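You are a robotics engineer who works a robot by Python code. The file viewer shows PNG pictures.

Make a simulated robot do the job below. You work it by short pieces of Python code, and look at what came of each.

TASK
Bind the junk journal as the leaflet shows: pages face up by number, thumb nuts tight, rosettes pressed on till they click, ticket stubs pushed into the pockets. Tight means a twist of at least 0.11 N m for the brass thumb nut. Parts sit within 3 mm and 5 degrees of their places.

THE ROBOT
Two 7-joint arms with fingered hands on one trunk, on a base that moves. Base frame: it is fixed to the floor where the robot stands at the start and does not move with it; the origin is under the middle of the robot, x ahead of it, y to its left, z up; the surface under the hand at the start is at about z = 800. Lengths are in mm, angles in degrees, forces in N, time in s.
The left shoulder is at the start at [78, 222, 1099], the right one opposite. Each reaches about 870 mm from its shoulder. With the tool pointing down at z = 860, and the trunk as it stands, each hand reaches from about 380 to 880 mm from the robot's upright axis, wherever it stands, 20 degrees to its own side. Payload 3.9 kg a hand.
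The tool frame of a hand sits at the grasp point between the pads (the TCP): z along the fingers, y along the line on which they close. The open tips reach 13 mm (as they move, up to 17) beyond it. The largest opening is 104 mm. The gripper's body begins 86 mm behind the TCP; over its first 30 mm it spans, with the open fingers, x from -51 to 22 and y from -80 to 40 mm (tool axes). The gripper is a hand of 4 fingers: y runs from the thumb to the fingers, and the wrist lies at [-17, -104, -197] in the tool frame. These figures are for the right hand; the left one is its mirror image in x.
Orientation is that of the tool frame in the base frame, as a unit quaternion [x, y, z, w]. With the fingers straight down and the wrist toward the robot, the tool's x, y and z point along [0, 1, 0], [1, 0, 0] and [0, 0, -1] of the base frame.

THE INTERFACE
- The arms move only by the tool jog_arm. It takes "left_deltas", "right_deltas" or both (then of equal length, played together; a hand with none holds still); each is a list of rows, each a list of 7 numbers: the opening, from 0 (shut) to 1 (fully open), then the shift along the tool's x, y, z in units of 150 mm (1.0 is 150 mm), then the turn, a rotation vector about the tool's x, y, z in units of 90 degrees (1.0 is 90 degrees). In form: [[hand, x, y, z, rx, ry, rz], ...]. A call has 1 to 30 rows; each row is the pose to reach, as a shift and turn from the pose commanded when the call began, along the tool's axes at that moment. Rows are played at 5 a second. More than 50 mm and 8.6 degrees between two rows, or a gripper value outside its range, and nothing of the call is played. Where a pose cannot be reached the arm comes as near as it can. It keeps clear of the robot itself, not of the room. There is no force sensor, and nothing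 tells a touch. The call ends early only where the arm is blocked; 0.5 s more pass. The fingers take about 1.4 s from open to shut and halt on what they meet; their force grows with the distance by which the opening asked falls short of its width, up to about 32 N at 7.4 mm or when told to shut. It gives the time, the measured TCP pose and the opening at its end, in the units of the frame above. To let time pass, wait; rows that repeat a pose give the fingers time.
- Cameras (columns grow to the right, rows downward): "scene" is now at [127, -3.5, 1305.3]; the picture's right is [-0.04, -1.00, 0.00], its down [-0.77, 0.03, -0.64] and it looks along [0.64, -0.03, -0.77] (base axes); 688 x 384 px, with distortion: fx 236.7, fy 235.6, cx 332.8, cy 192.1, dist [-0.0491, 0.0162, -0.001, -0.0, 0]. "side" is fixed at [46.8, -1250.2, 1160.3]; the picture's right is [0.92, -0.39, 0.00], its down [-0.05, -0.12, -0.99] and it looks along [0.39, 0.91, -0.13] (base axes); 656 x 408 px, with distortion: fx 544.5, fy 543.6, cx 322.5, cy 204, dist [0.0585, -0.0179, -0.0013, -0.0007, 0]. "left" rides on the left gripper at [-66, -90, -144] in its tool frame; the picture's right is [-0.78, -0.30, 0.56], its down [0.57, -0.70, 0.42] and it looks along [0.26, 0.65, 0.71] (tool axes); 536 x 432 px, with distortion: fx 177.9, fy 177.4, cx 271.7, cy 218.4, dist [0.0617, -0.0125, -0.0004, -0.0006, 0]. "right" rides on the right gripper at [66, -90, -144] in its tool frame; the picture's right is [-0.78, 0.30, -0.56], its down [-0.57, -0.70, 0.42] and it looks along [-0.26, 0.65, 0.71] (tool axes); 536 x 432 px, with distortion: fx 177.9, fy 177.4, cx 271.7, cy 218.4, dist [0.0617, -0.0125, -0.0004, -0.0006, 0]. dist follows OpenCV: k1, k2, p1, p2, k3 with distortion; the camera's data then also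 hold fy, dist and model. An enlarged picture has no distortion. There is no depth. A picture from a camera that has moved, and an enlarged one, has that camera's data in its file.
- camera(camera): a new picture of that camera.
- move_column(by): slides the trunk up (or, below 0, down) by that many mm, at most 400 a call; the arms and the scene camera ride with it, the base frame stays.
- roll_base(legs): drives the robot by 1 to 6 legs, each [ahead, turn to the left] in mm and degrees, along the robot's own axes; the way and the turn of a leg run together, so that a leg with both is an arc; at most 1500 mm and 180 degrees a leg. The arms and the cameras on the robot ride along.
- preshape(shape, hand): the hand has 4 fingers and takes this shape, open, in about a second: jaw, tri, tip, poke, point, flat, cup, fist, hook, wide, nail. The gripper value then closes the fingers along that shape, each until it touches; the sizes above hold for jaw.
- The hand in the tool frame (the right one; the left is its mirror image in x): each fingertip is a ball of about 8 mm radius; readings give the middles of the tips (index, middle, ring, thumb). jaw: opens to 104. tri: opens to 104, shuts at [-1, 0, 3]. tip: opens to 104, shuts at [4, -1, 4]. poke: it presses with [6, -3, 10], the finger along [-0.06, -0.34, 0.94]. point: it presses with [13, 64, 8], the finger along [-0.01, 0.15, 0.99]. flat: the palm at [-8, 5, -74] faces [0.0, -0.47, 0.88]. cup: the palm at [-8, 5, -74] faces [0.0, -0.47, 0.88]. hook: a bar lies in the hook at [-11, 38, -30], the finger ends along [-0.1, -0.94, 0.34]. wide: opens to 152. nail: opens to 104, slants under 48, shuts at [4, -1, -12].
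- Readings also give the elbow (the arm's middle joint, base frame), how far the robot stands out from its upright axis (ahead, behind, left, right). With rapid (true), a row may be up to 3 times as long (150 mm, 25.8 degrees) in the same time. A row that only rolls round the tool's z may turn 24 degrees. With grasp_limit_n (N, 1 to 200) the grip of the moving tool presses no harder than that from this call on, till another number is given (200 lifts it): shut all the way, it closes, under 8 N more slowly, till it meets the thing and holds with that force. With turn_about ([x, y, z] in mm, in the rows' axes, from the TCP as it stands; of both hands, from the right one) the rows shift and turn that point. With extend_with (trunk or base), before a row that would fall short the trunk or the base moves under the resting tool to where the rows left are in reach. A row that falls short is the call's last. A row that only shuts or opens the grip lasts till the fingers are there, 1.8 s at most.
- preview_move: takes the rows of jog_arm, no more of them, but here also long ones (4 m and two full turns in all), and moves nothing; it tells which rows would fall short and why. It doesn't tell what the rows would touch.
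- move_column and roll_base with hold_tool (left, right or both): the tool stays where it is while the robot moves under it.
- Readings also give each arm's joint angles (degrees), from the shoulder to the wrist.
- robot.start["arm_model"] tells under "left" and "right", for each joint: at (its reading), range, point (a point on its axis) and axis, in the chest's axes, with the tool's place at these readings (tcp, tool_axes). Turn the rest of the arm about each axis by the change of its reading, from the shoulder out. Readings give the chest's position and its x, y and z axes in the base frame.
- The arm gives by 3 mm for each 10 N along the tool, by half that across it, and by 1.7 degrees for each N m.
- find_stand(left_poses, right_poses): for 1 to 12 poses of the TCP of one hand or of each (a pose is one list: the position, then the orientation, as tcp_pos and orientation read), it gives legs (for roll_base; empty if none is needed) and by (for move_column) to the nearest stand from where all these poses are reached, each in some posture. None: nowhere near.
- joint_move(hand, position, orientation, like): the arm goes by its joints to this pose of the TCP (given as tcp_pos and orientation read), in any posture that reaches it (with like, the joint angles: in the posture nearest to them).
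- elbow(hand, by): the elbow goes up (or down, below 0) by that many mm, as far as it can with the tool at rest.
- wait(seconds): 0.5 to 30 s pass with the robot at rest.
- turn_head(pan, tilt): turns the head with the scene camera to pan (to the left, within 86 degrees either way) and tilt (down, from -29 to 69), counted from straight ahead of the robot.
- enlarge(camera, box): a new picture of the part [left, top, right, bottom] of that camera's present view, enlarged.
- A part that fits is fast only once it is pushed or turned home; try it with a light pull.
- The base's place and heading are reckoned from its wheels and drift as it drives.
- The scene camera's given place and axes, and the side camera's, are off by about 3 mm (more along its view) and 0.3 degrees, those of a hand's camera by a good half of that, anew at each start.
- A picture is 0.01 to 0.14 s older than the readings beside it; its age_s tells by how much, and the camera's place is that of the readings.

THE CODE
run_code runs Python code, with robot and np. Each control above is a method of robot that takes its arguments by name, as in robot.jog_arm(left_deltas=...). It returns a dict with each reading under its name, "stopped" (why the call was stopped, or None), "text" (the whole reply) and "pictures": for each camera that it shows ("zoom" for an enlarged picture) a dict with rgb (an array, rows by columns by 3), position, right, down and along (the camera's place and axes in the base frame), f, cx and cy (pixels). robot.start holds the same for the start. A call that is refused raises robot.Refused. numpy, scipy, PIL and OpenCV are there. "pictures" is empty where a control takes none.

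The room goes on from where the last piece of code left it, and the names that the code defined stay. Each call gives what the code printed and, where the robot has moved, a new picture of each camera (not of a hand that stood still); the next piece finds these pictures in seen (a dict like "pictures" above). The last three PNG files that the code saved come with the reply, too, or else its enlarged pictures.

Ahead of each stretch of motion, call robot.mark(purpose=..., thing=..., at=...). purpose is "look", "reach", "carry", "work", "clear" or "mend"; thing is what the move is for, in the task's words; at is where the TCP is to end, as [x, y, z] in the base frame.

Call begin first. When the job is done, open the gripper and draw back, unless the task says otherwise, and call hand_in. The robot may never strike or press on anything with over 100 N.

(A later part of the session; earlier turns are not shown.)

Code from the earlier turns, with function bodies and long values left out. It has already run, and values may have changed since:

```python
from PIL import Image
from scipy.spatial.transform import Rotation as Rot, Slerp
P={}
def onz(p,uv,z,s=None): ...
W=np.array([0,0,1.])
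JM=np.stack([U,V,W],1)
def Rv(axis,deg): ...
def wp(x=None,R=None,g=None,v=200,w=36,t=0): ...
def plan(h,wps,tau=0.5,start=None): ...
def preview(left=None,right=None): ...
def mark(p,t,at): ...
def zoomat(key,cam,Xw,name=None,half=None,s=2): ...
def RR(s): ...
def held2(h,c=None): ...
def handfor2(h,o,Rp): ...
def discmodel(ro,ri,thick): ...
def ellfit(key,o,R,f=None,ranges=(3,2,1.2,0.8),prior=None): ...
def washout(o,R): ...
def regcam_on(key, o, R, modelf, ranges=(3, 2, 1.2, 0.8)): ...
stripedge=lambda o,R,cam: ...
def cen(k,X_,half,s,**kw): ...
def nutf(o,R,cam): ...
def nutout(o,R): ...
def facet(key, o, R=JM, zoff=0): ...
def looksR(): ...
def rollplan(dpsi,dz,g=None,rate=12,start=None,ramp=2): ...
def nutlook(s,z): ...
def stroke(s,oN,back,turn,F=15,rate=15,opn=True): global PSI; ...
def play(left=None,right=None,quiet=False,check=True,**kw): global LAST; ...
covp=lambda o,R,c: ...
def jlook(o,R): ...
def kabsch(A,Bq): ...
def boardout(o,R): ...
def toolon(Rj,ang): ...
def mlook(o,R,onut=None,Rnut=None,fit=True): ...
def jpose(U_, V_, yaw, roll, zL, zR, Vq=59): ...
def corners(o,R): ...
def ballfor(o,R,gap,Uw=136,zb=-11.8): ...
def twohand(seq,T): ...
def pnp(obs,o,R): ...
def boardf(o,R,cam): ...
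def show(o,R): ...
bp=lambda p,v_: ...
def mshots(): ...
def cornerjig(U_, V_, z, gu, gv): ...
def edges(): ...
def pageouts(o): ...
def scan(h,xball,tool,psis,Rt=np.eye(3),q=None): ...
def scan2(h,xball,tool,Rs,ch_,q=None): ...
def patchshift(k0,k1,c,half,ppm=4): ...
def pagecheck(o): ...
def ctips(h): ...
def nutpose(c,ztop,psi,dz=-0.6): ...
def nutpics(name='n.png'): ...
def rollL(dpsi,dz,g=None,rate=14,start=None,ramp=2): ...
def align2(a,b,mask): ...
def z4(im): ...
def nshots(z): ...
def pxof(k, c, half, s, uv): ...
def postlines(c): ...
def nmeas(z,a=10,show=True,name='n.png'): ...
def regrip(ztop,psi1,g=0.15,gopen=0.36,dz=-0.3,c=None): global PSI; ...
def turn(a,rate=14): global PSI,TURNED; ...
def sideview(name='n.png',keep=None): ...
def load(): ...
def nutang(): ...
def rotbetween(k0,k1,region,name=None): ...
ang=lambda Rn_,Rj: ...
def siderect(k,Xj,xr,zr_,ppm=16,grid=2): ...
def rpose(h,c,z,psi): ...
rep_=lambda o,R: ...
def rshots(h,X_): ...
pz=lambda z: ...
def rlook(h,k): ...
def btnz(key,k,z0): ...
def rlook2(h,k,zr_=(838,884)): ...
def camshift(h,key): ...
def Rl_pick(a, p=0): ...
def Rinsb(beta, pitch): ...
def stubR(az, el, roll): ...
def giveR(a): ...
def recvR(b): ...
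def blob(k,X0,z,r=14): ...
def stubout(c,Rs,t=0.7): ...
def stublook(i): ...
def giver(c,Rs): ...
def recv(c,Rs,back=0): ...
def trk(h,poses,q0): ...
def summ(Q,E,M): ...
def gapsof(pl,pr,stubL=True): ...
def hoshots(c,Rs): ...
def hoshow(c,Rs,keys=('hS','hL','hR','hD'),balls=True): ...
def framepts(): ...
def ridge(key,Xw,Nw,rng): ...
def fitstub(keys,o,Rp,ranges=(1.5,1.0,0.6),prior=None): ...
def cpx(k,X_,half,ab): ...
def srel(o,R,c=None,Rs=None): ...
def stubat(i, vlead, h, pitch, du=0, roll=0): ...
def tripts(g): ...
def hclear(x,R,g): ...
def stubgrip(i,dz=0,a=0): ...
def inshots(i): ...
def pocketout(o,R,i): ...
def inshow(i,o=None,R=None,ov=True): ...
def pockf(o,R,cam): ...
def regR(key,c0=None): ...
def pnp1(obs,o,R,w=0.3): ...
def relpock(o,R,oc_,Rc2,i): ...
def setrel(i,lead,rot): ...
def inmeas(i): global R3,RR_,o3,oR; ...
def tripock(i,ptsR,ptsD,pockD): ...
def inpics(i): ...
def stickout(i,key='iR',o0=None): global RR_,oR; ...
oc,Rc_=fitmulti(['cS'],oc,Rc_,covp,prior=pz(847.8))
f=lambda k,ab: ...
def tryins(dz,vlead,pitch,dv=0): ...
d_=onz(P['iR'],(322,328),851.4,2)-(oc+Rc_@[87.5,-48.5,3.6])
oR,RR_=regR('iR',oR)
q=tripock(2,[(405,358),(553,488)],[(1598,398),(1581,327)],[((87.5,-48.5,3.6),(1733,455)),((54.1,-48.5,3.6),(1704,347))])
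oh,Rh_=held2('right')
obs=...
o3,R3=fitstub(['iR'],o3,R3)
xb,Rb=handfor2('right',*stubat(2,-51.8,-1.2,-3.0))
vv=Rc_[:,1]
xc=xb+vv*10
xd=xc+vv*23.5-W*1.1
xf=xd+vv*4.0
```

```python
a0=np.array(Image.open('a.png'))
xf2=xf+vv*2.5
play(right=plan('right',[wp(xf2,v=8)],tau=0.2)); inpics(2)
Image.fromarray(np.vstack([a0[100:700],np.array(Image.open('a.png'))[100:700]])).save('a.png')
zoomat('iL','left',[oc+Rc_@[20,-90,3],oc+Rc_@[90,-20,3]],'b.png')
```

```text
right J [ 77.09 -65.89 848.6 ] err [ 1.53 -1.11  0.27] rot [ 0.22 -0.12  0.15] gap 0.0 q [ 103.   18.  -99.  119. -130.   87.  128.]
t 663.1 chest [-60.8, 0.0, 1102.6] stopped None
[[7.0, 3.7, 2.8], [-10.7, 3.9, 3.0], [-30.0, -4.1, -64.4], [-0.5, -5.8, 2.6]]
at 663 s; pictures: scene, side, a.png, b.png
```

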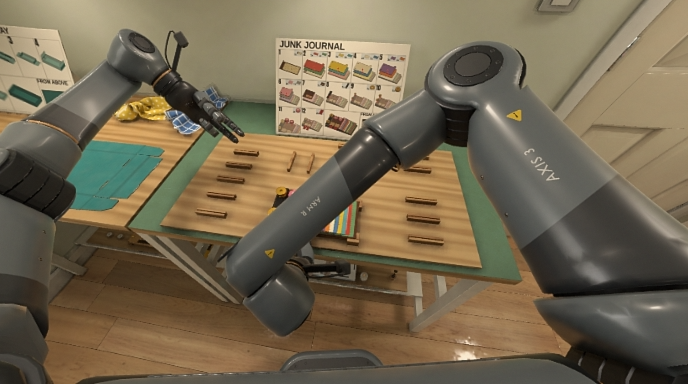

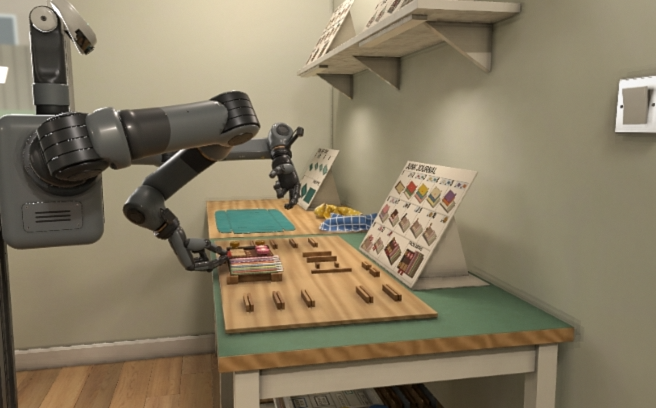

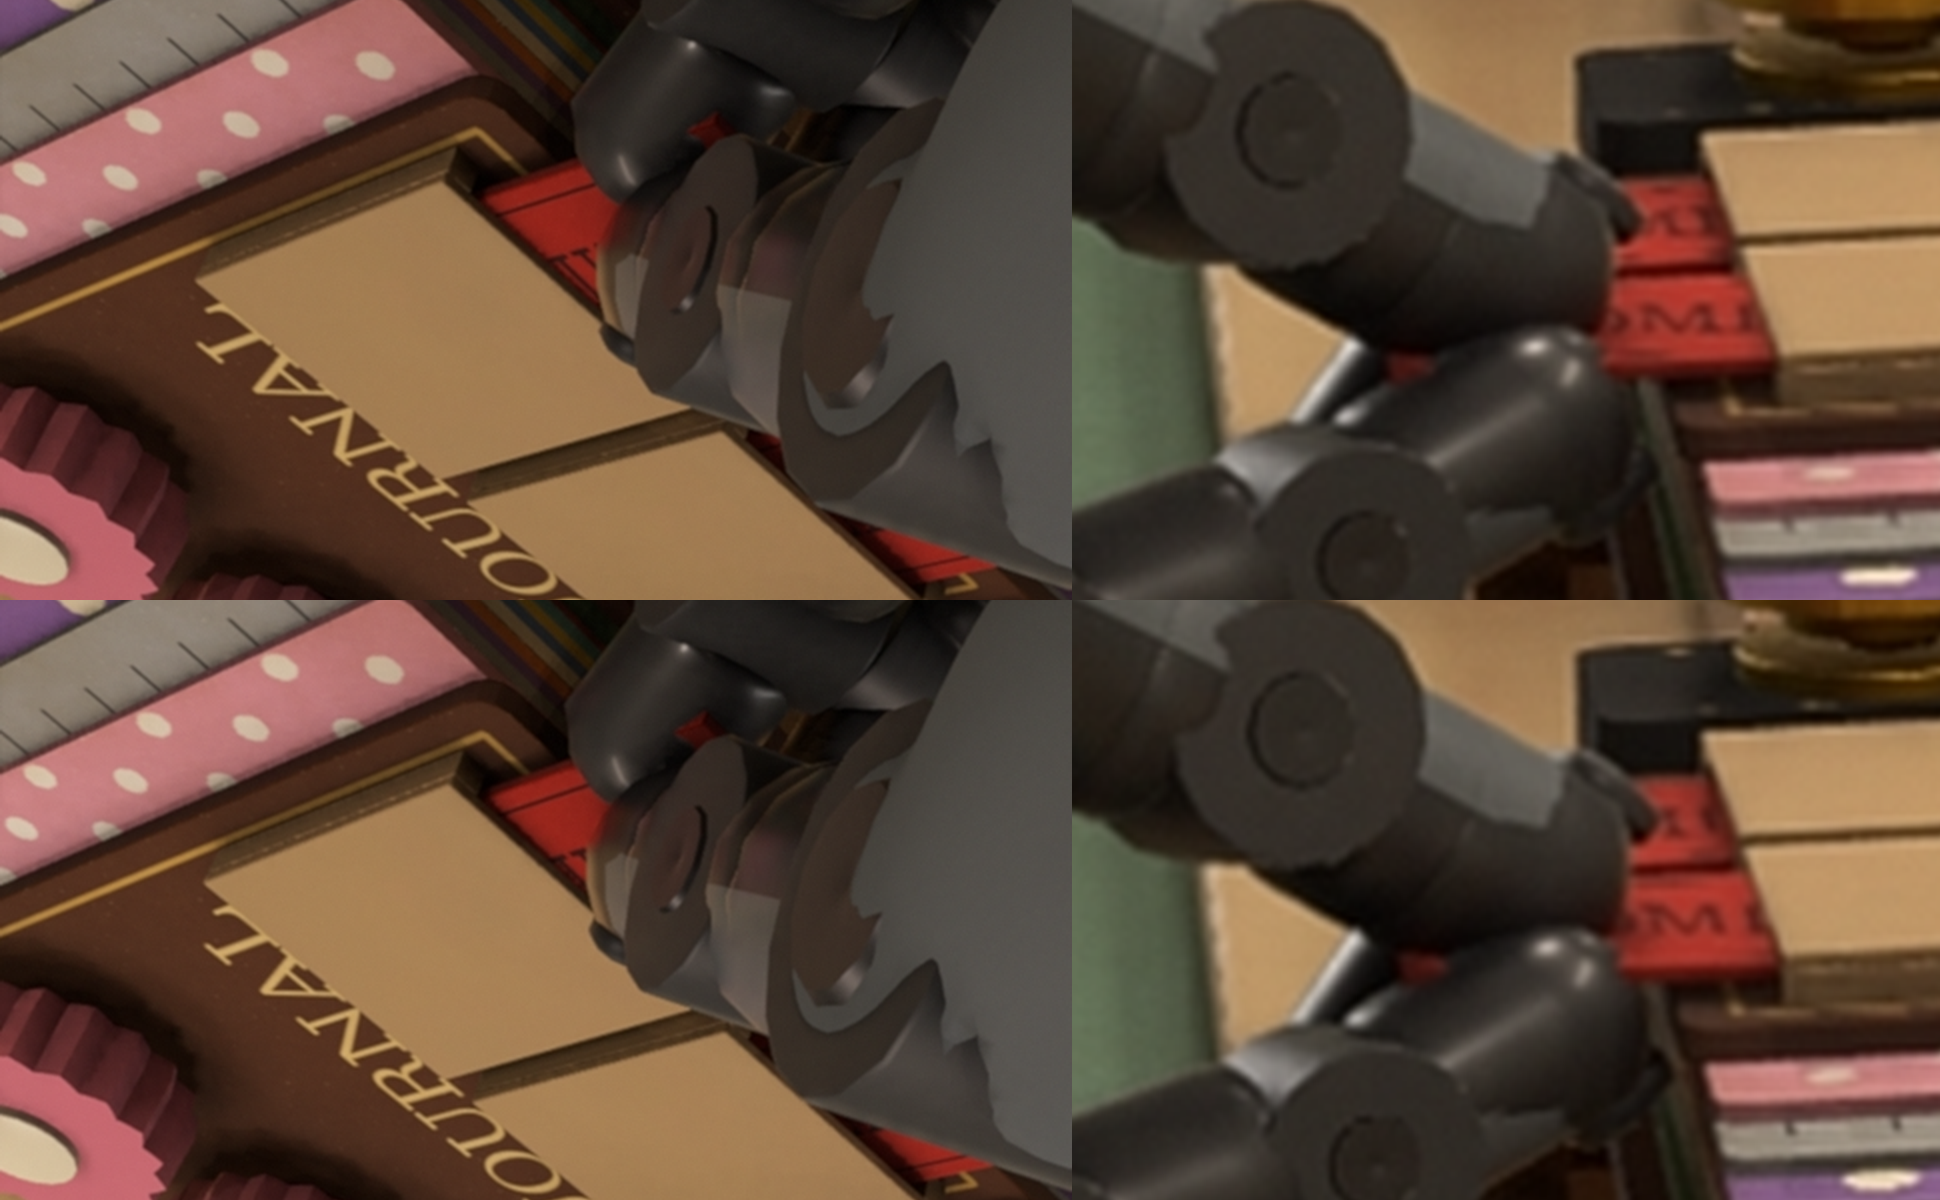

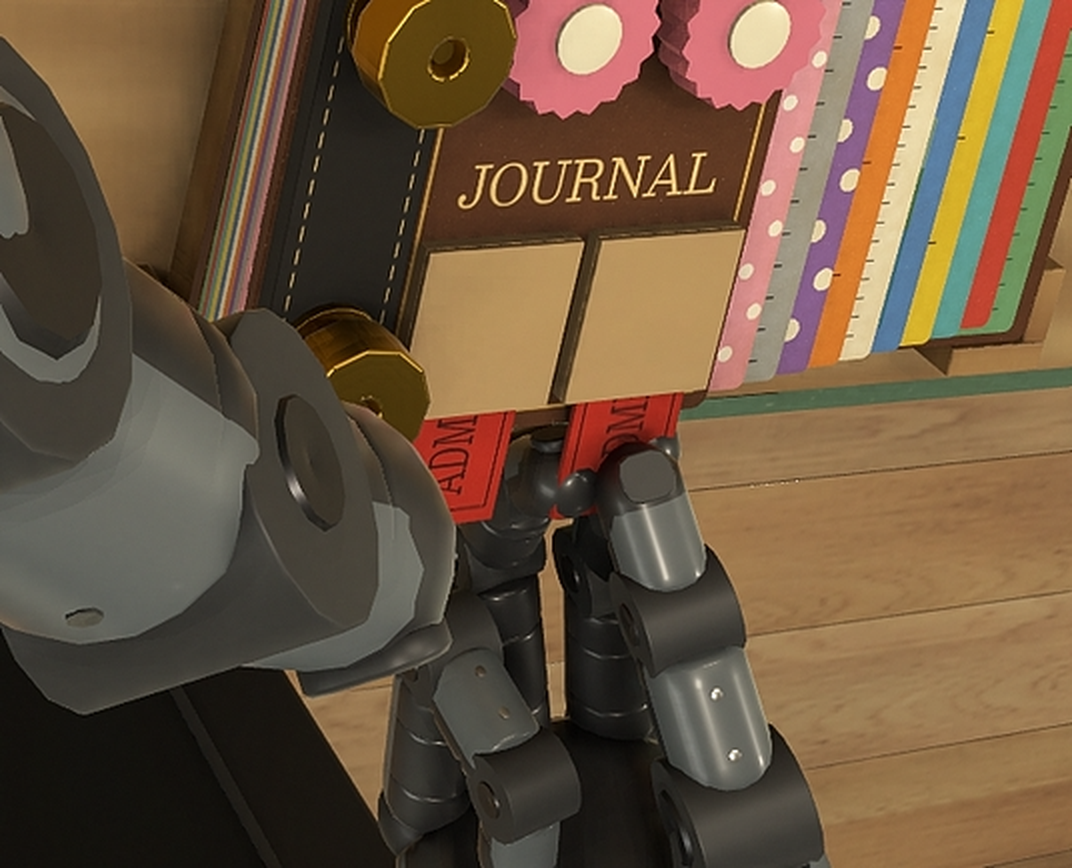

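```python
inpics(2); a0=np.array(Image.open('a.png'))
xg2=xf2-vv*5.4
play(right=plan('right',[wp(xg2,v=10)],tau=0.2),grasp_limit_n=3); inpics(2)
Image.fromarray(np.vstack([a0[100:700],np.array(Image.open('a.png'))[100:700]])).save('a.png')
zoomat('iL','left',[oc+Rc_@[20,-90,3],oc+Rc_@[90,-20,3]],'b.png')
```

```text
[[7.0, 3.7, 2.8], [-10.7, 3.9, 3.0], [-30.0, -4.1, -64.4], [-0.5, -5.8, 2.6]]
right J [ 76.52 -70.38 847.2 ] err [ 0.96 -0.2  -1.13] rot [ 0.27 -0.06 -0.03] gap 0.0 q [ 103.   17.  -98.  119. -130.   87.  128.]
t 664.4 chest [-60.0, 1.4, 1103.5] stopped None
[[7.4, 5.3, 4.6], [-11.5, 4.2, 3.0], [-30.5, -5.9, -61.3], [0.0, -7.6, 3.6]]
at 664 s; pictures: scene, right, side, a.png, b.png
```

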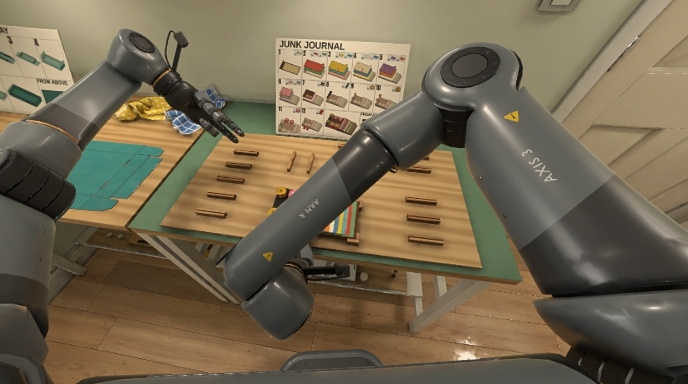

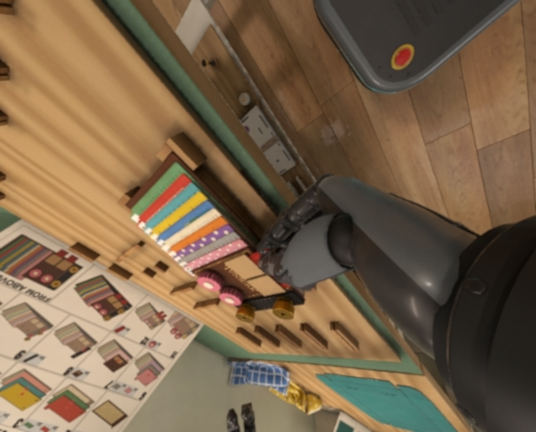

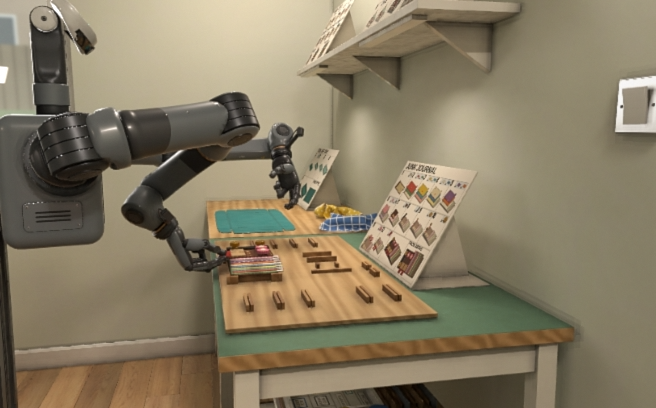

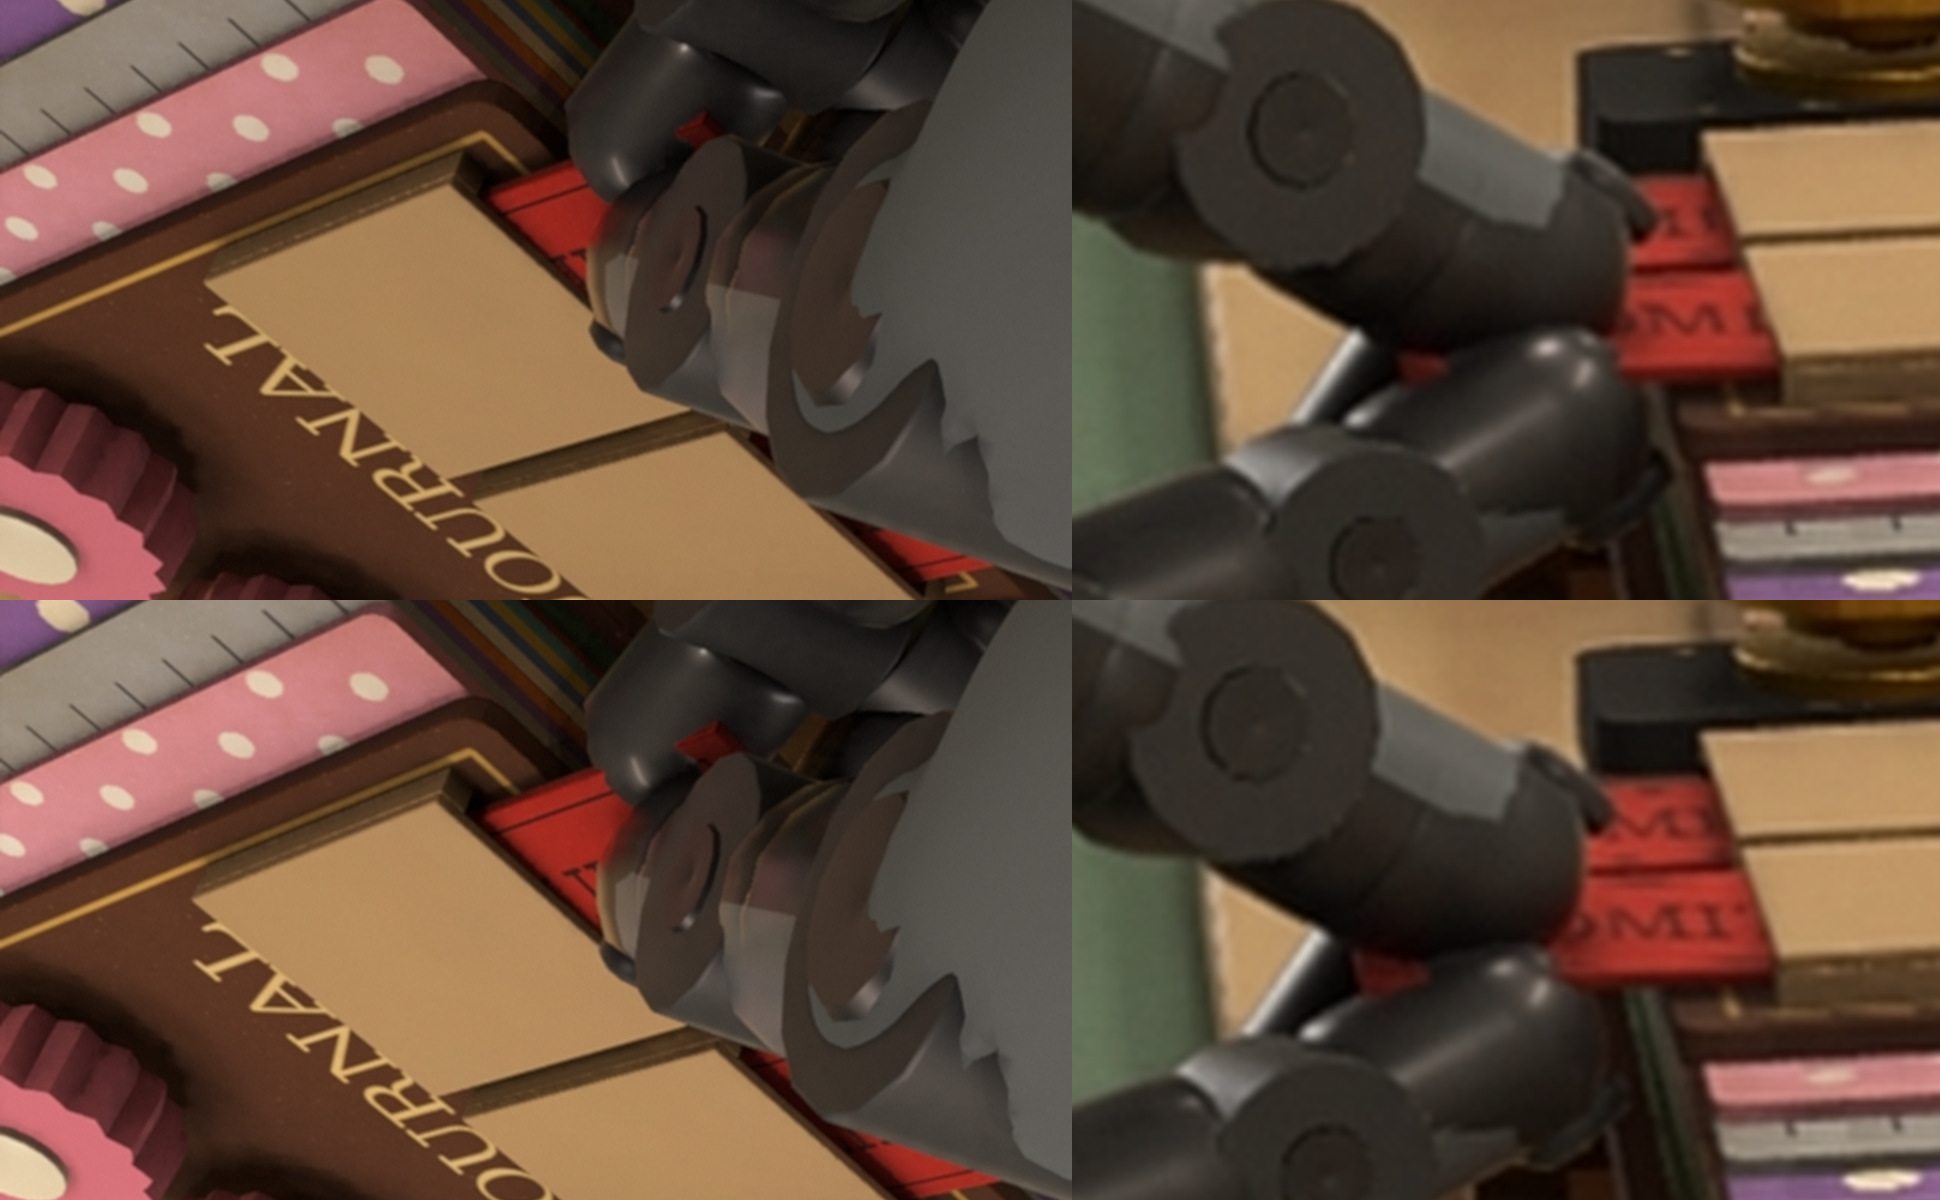

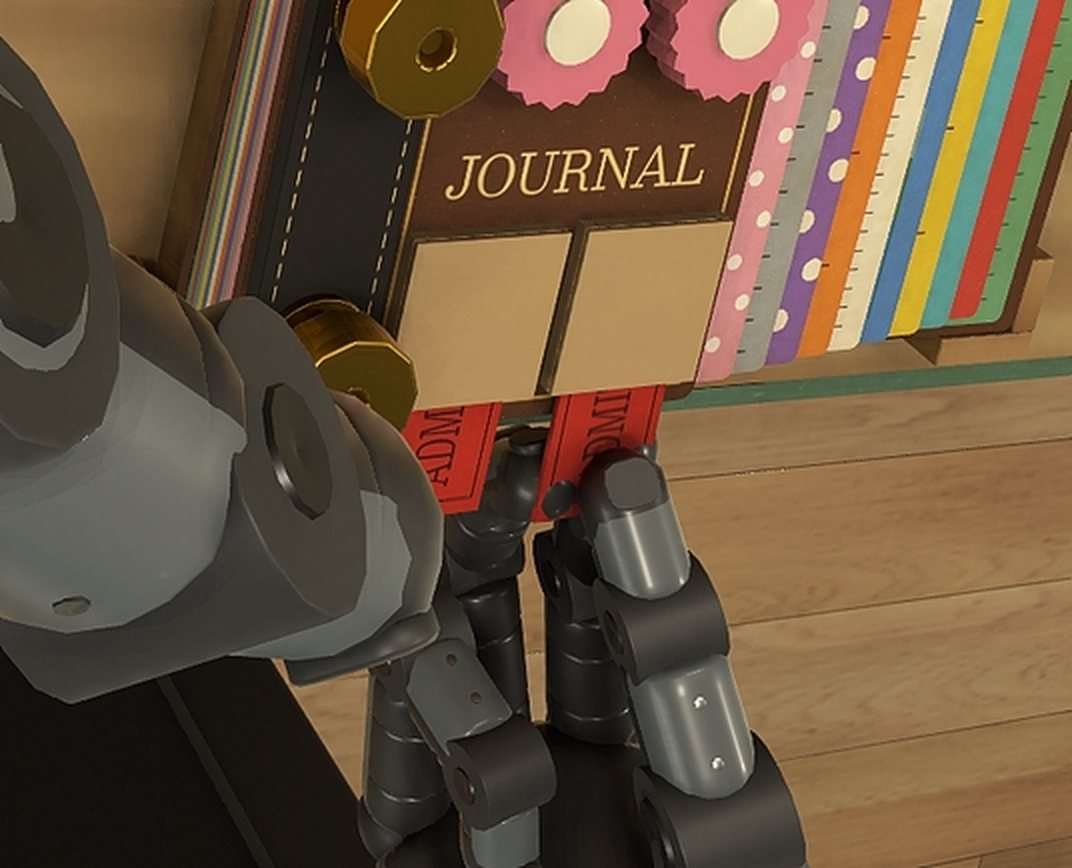

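```python
mark('work','second ticket stub',xg2)
xk=xg2-vv*4.0
piv=xk+Rb@[-11,0,3.7]; Rk=Rv(W,-11)@Rb; xk2=piv-Rk@[-11,0,3.7]-Rc_[:,0]*1.4+vv*0.3+W*0.5
push=7.3+3.8
pp=[(xk,Rb,0.0),(xk,Rb,0.08)]+plan('right',[wp(xk2,Rk,v=20,w=20),wp(xk2+vv*push,v=10)],start=(xk,Rb,0.08)); preview(right=pp); print(hclear(xk2+vv*(push-3),Rk,0),hclear(xk2,Rk,0.08))
play(right=plan('right',[wp(xk,v=12)],tau=0.2),quiet=True)
play(right=[(xk,Rb,0.08)],quiet=True)
play(right=plan('right',[wp(xk2,Rk,v=20,w=22)],tau=0.2)); inpics(2)
zoomat('iL','left',[oc+Rc_@[20,-90,3],oc+Rc_@[90,-20,3]],'b.png')
```

```text
13 rows: every row is in reach
right fingertips at the last pose, as now bent (base frame): [[342.0, 47.0, 843.0], [344.0, 65.0, 843.0], [285.0, 93.0, 863.0], [344.0, 54.0, 855.0]]
{'table': 9.1, 'plate': 7.0, 'blockL': 49.2, 'board': 6.4, 'pages': 5.4, 'cover': 2.7} {'table': 11.3, 'plate': 8.1, 'blockL': 49.9, 'board': 11.3, 'pages': 14.0, 'cover': 11.6}
right J [ 75.05 -77.07 848.1 ] err [ 1.27 -1.01 -0.73] rot [ 0.34 -0.31 -0.39] gap 8.1 q [ 101.   12.  -96.  112. -125.   95.  133.]
t 667.9 chest [-60.0, 1.4, 1103.5] stopped None
[[7.4, 12.0, 4.4], [-11.5, 13.0, 3.5], [-30.7, -6.4, -54.0], [-0.7, -13.2, 2.5]]
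at 668 s; pictures: scene, right, side, a.png, b.png
```

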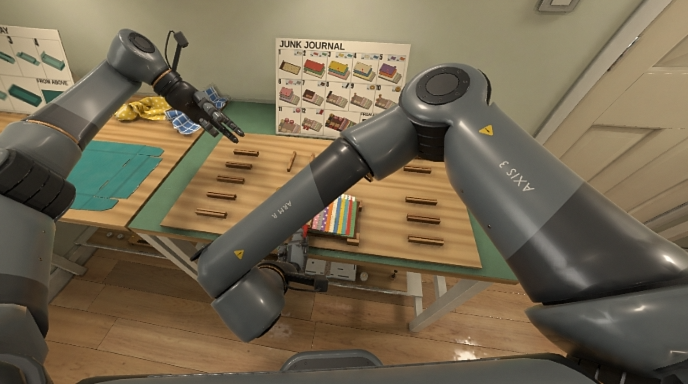

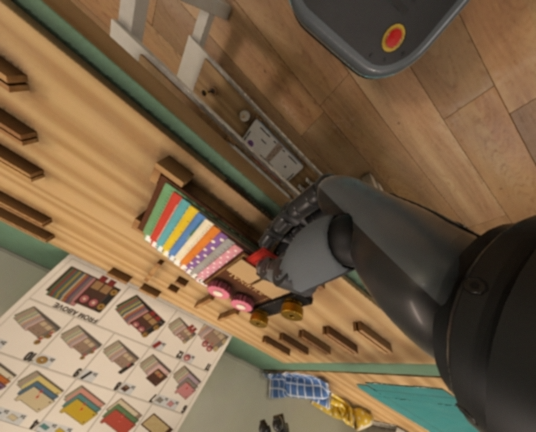

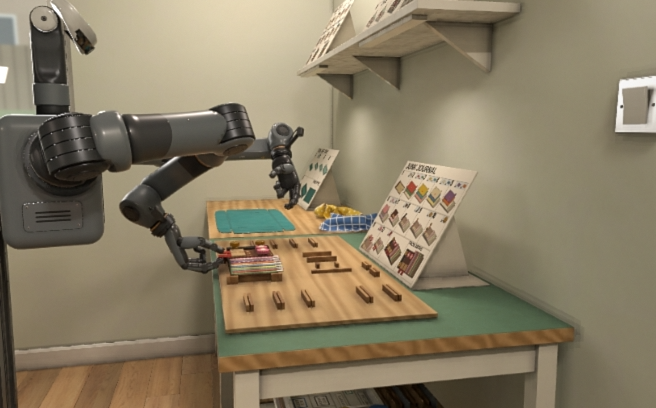

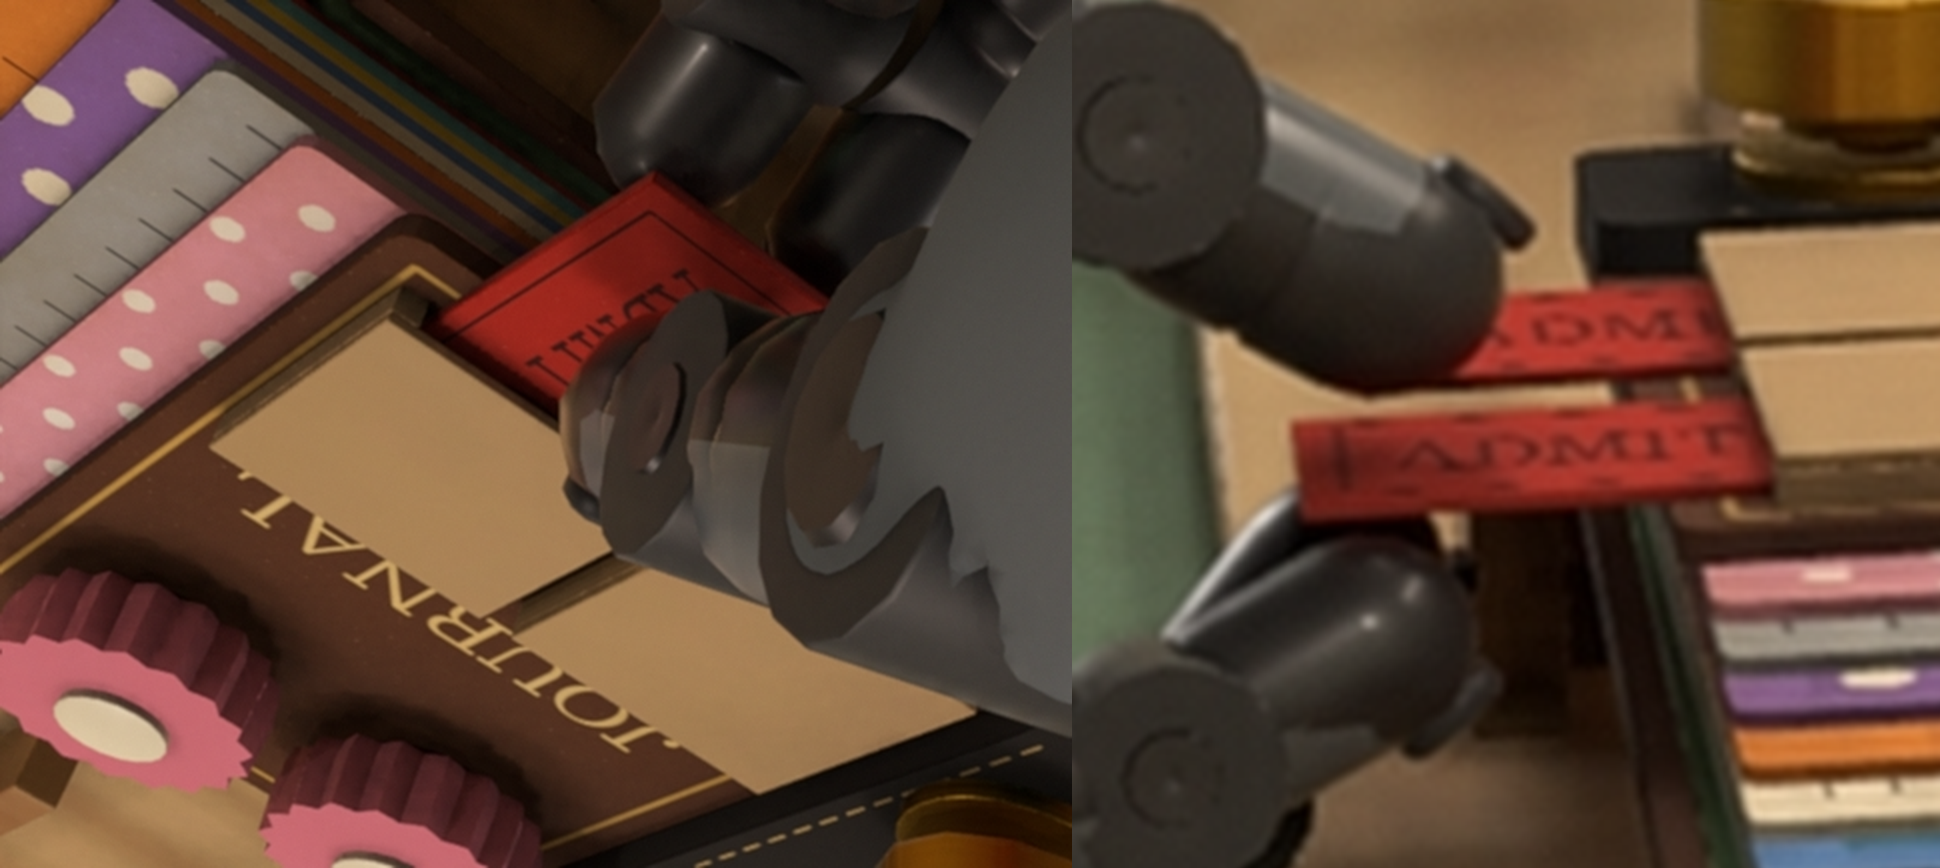

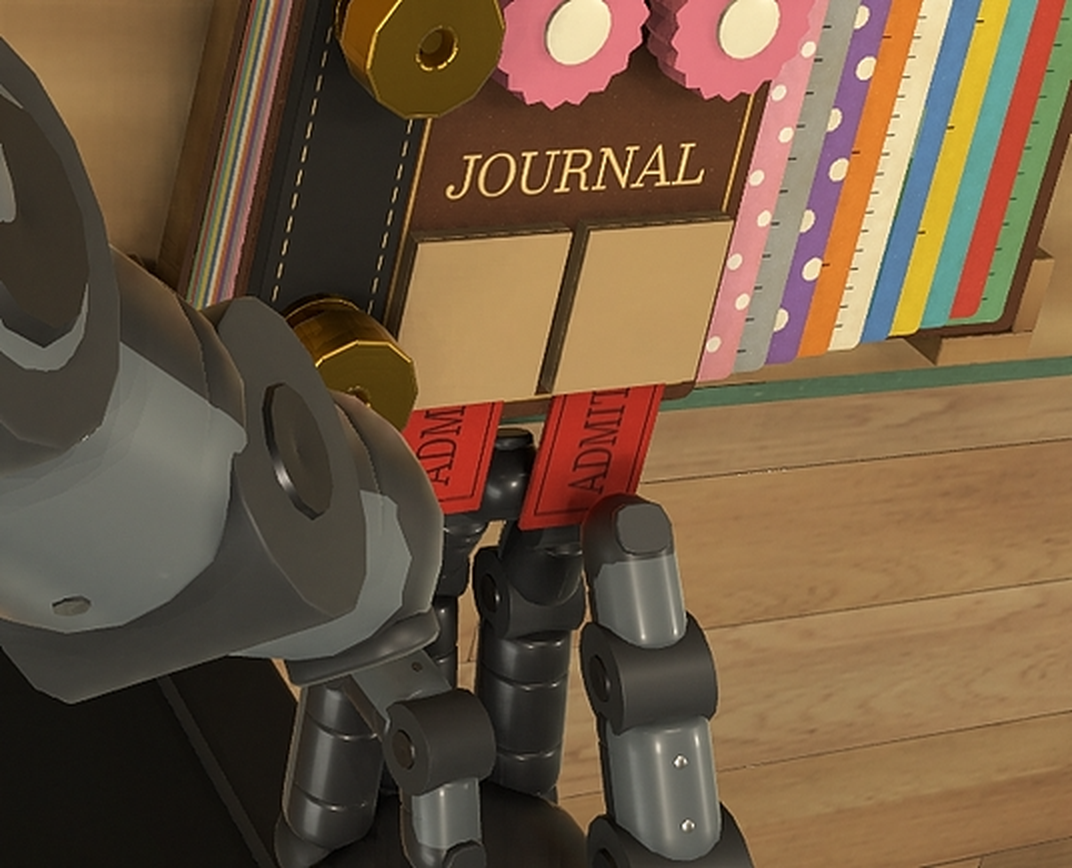

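```python
xk3=xk2+vv*1.5
play(right=[(xk3,Rk,0.08)],quiet=True)
play(right=[(xk3,Rk,0.0)],grasp_limit_n=11,quiet=True); inpics(2); a0=np.array(Image.open('a.png'))
xk4=xk3+vv*10.5
play(right=plan('right',[wp(xk4,v=10)],tau=0.2)); inpics(2)
Image.fromarray(np.vstack([a0[100:700],np.array(Image.open('a.png'))[100:700]])).save('a.png')
zoomat('iL','left',[oc+Rc_@[20,-90,3],oc+Rc_@[90,-20,3]],'b.png')
```

```text
[[7.0, 6.4, 4.0], [-12.3, 6.0, 3.0], [-30.4, -6.6, -55.4], [-0.3, -6.6, 2.3]]
right J [ 75.6  -67.19 848.9 ] err [ 1.83 -3.13  0.07] rot [ 0.39 -0.24 -0.22] gap 0.2 q [ 101.   13.  -96.  111. -126.   94.  132.]
t 671.0 chest [-60.0, 0.3, 1103.1] stopped None
[[7.1, 6.7, 3.0], [-12.3, 6.0, 3.0], [-30.2, -4.5, -63.5], [0.3, -6.0, 2.3]]
at 671 s; pictures: scene, right, side, a.png, b.png
```

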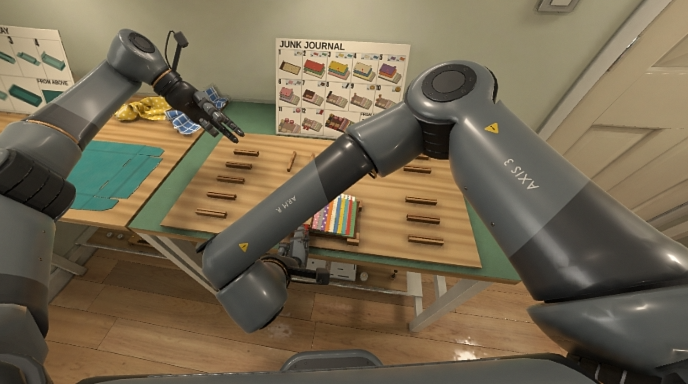

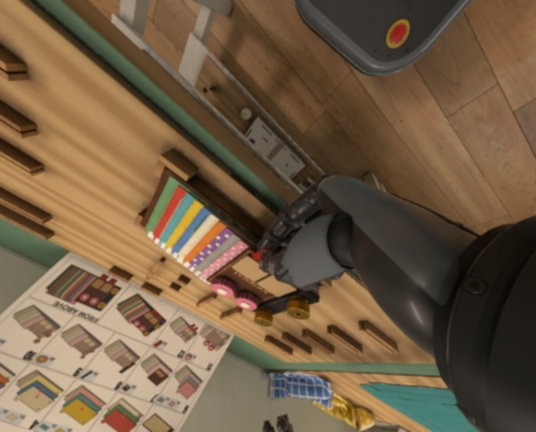

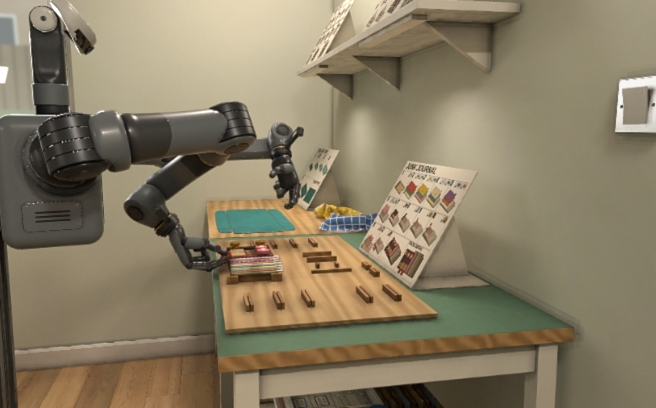

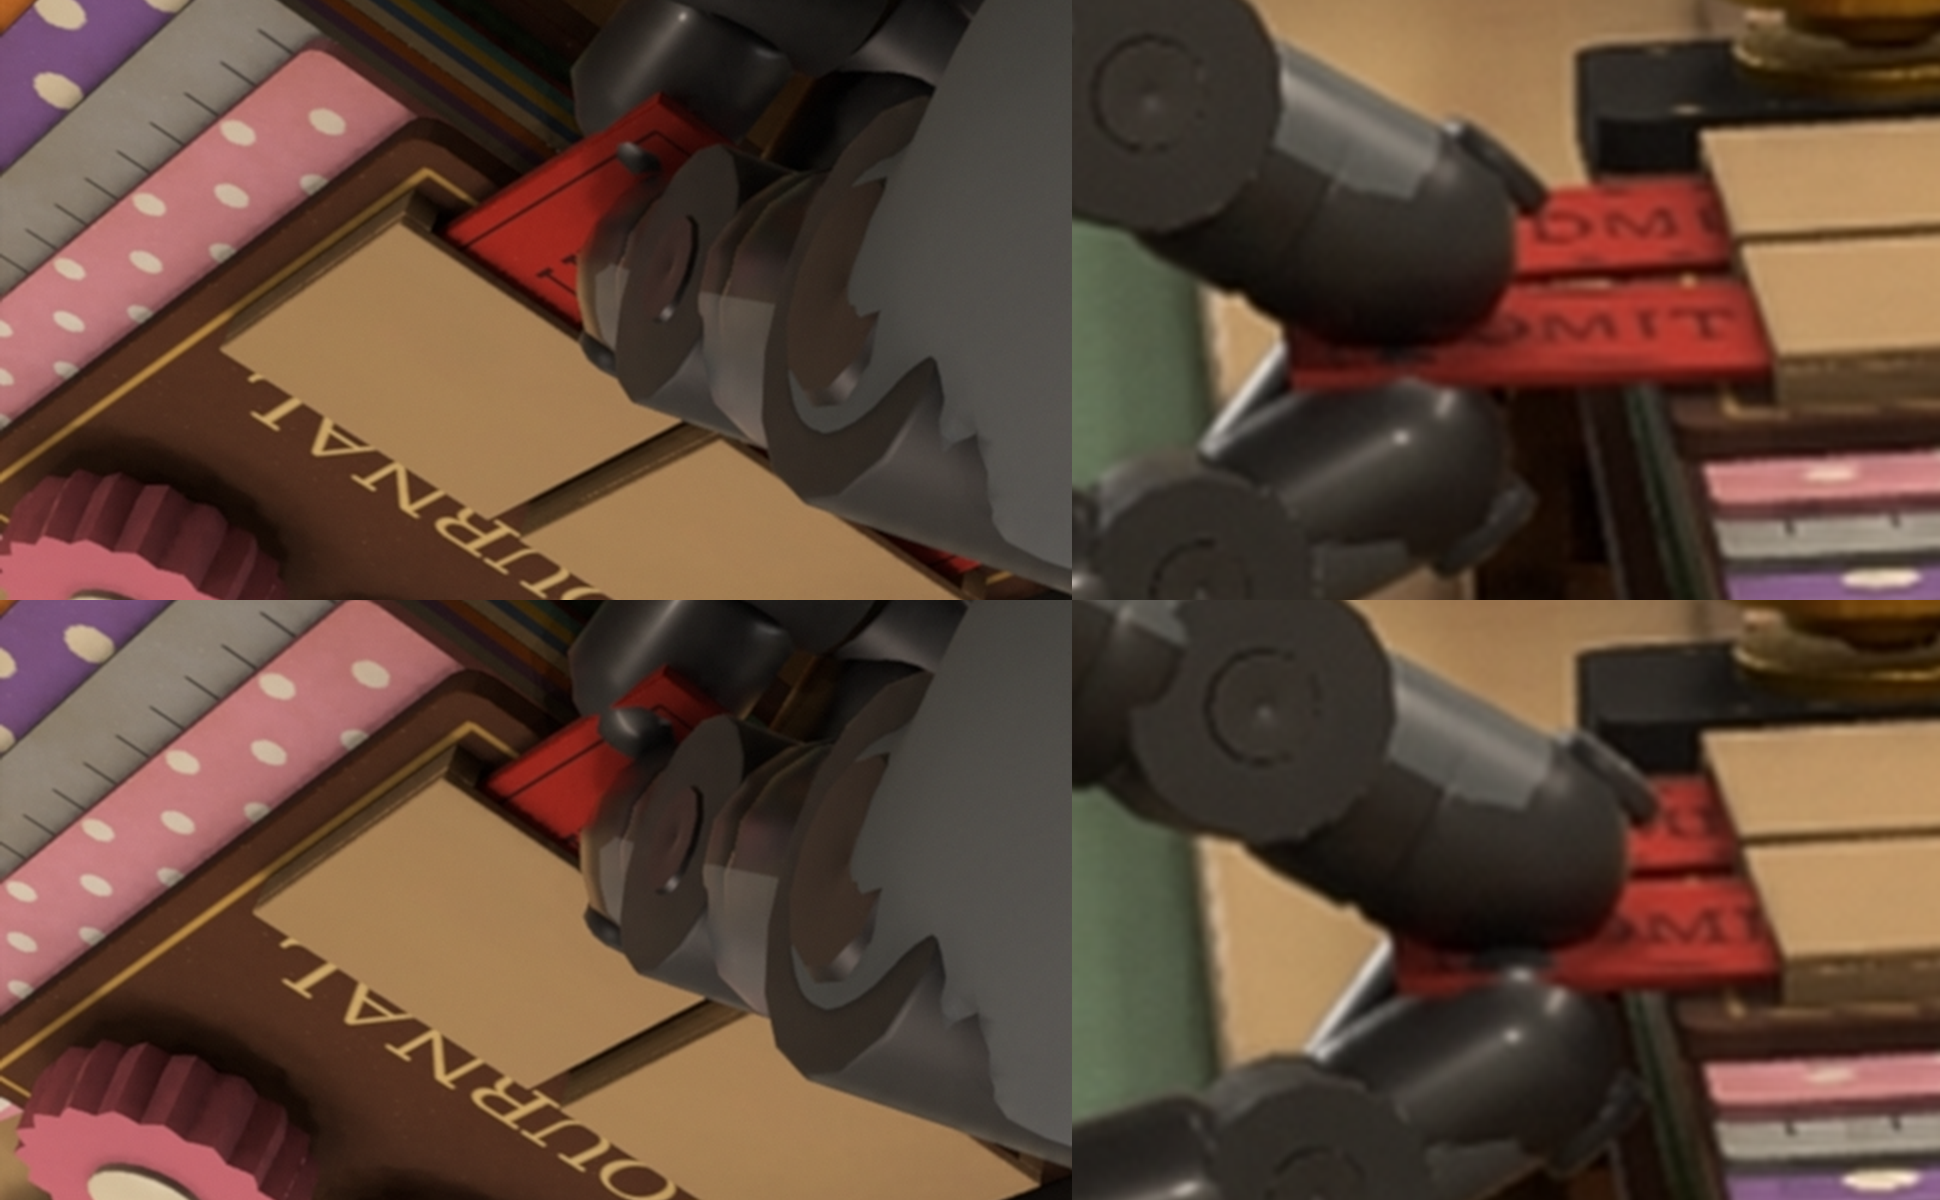

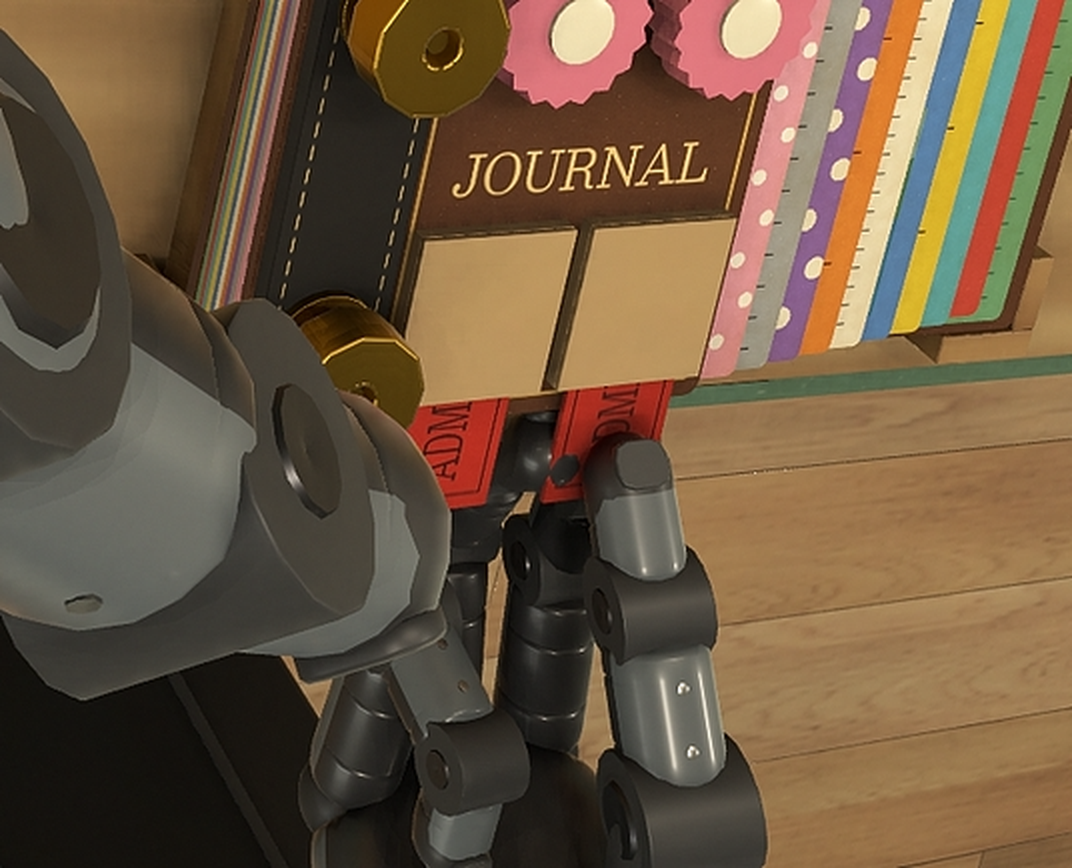

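```python
xk5=xk4+vv*1.6
play(right=plan('right',[wp(xk5,v=8)],tau=0.2),quiet=True); inpics(2); a0=np.array(Image.open('a.png'))
xk6=xk5-vv*6.3
play(right=plan('right',[wp(xk6,v=10)],tau=0.2),grasp_limit_n=3); inpics(2)
Image.fromarray(np.vstack([a0[100:700],np.array(Image.open('a.png'))[100:700]])).save('a.png')
zoomat('iL','left',[oc+Rc_@[20,-90,3],oc+Rc_@[90,-20,3]],'b.png')
```

```text
[[7.1, 6.7, 3.0], [-12.3, 6.0, 3.0], [-30.2, -4.5, -63.5], [0.3, -6.0, 2.3]]
right J [ 75.87 -68.57 848.2 ] err [ 2.09  0.2  -0.63] rot [ 0.34 -0.29 -0.16] gap 0.9 q [ 101.   13.  -96.  112. -125.   94.  132.]
t 673.4 chest [-60.1, -0.2, 1102.8] stopped None
[[7.0, 7.3, 3.8], [-11.2, 6.7, 4.1], [-30.2, -6.8, -60.8], [-1.6, -7.9, 2.2]]
at 673 s; pictures: scene, side, a.png, b.png
```

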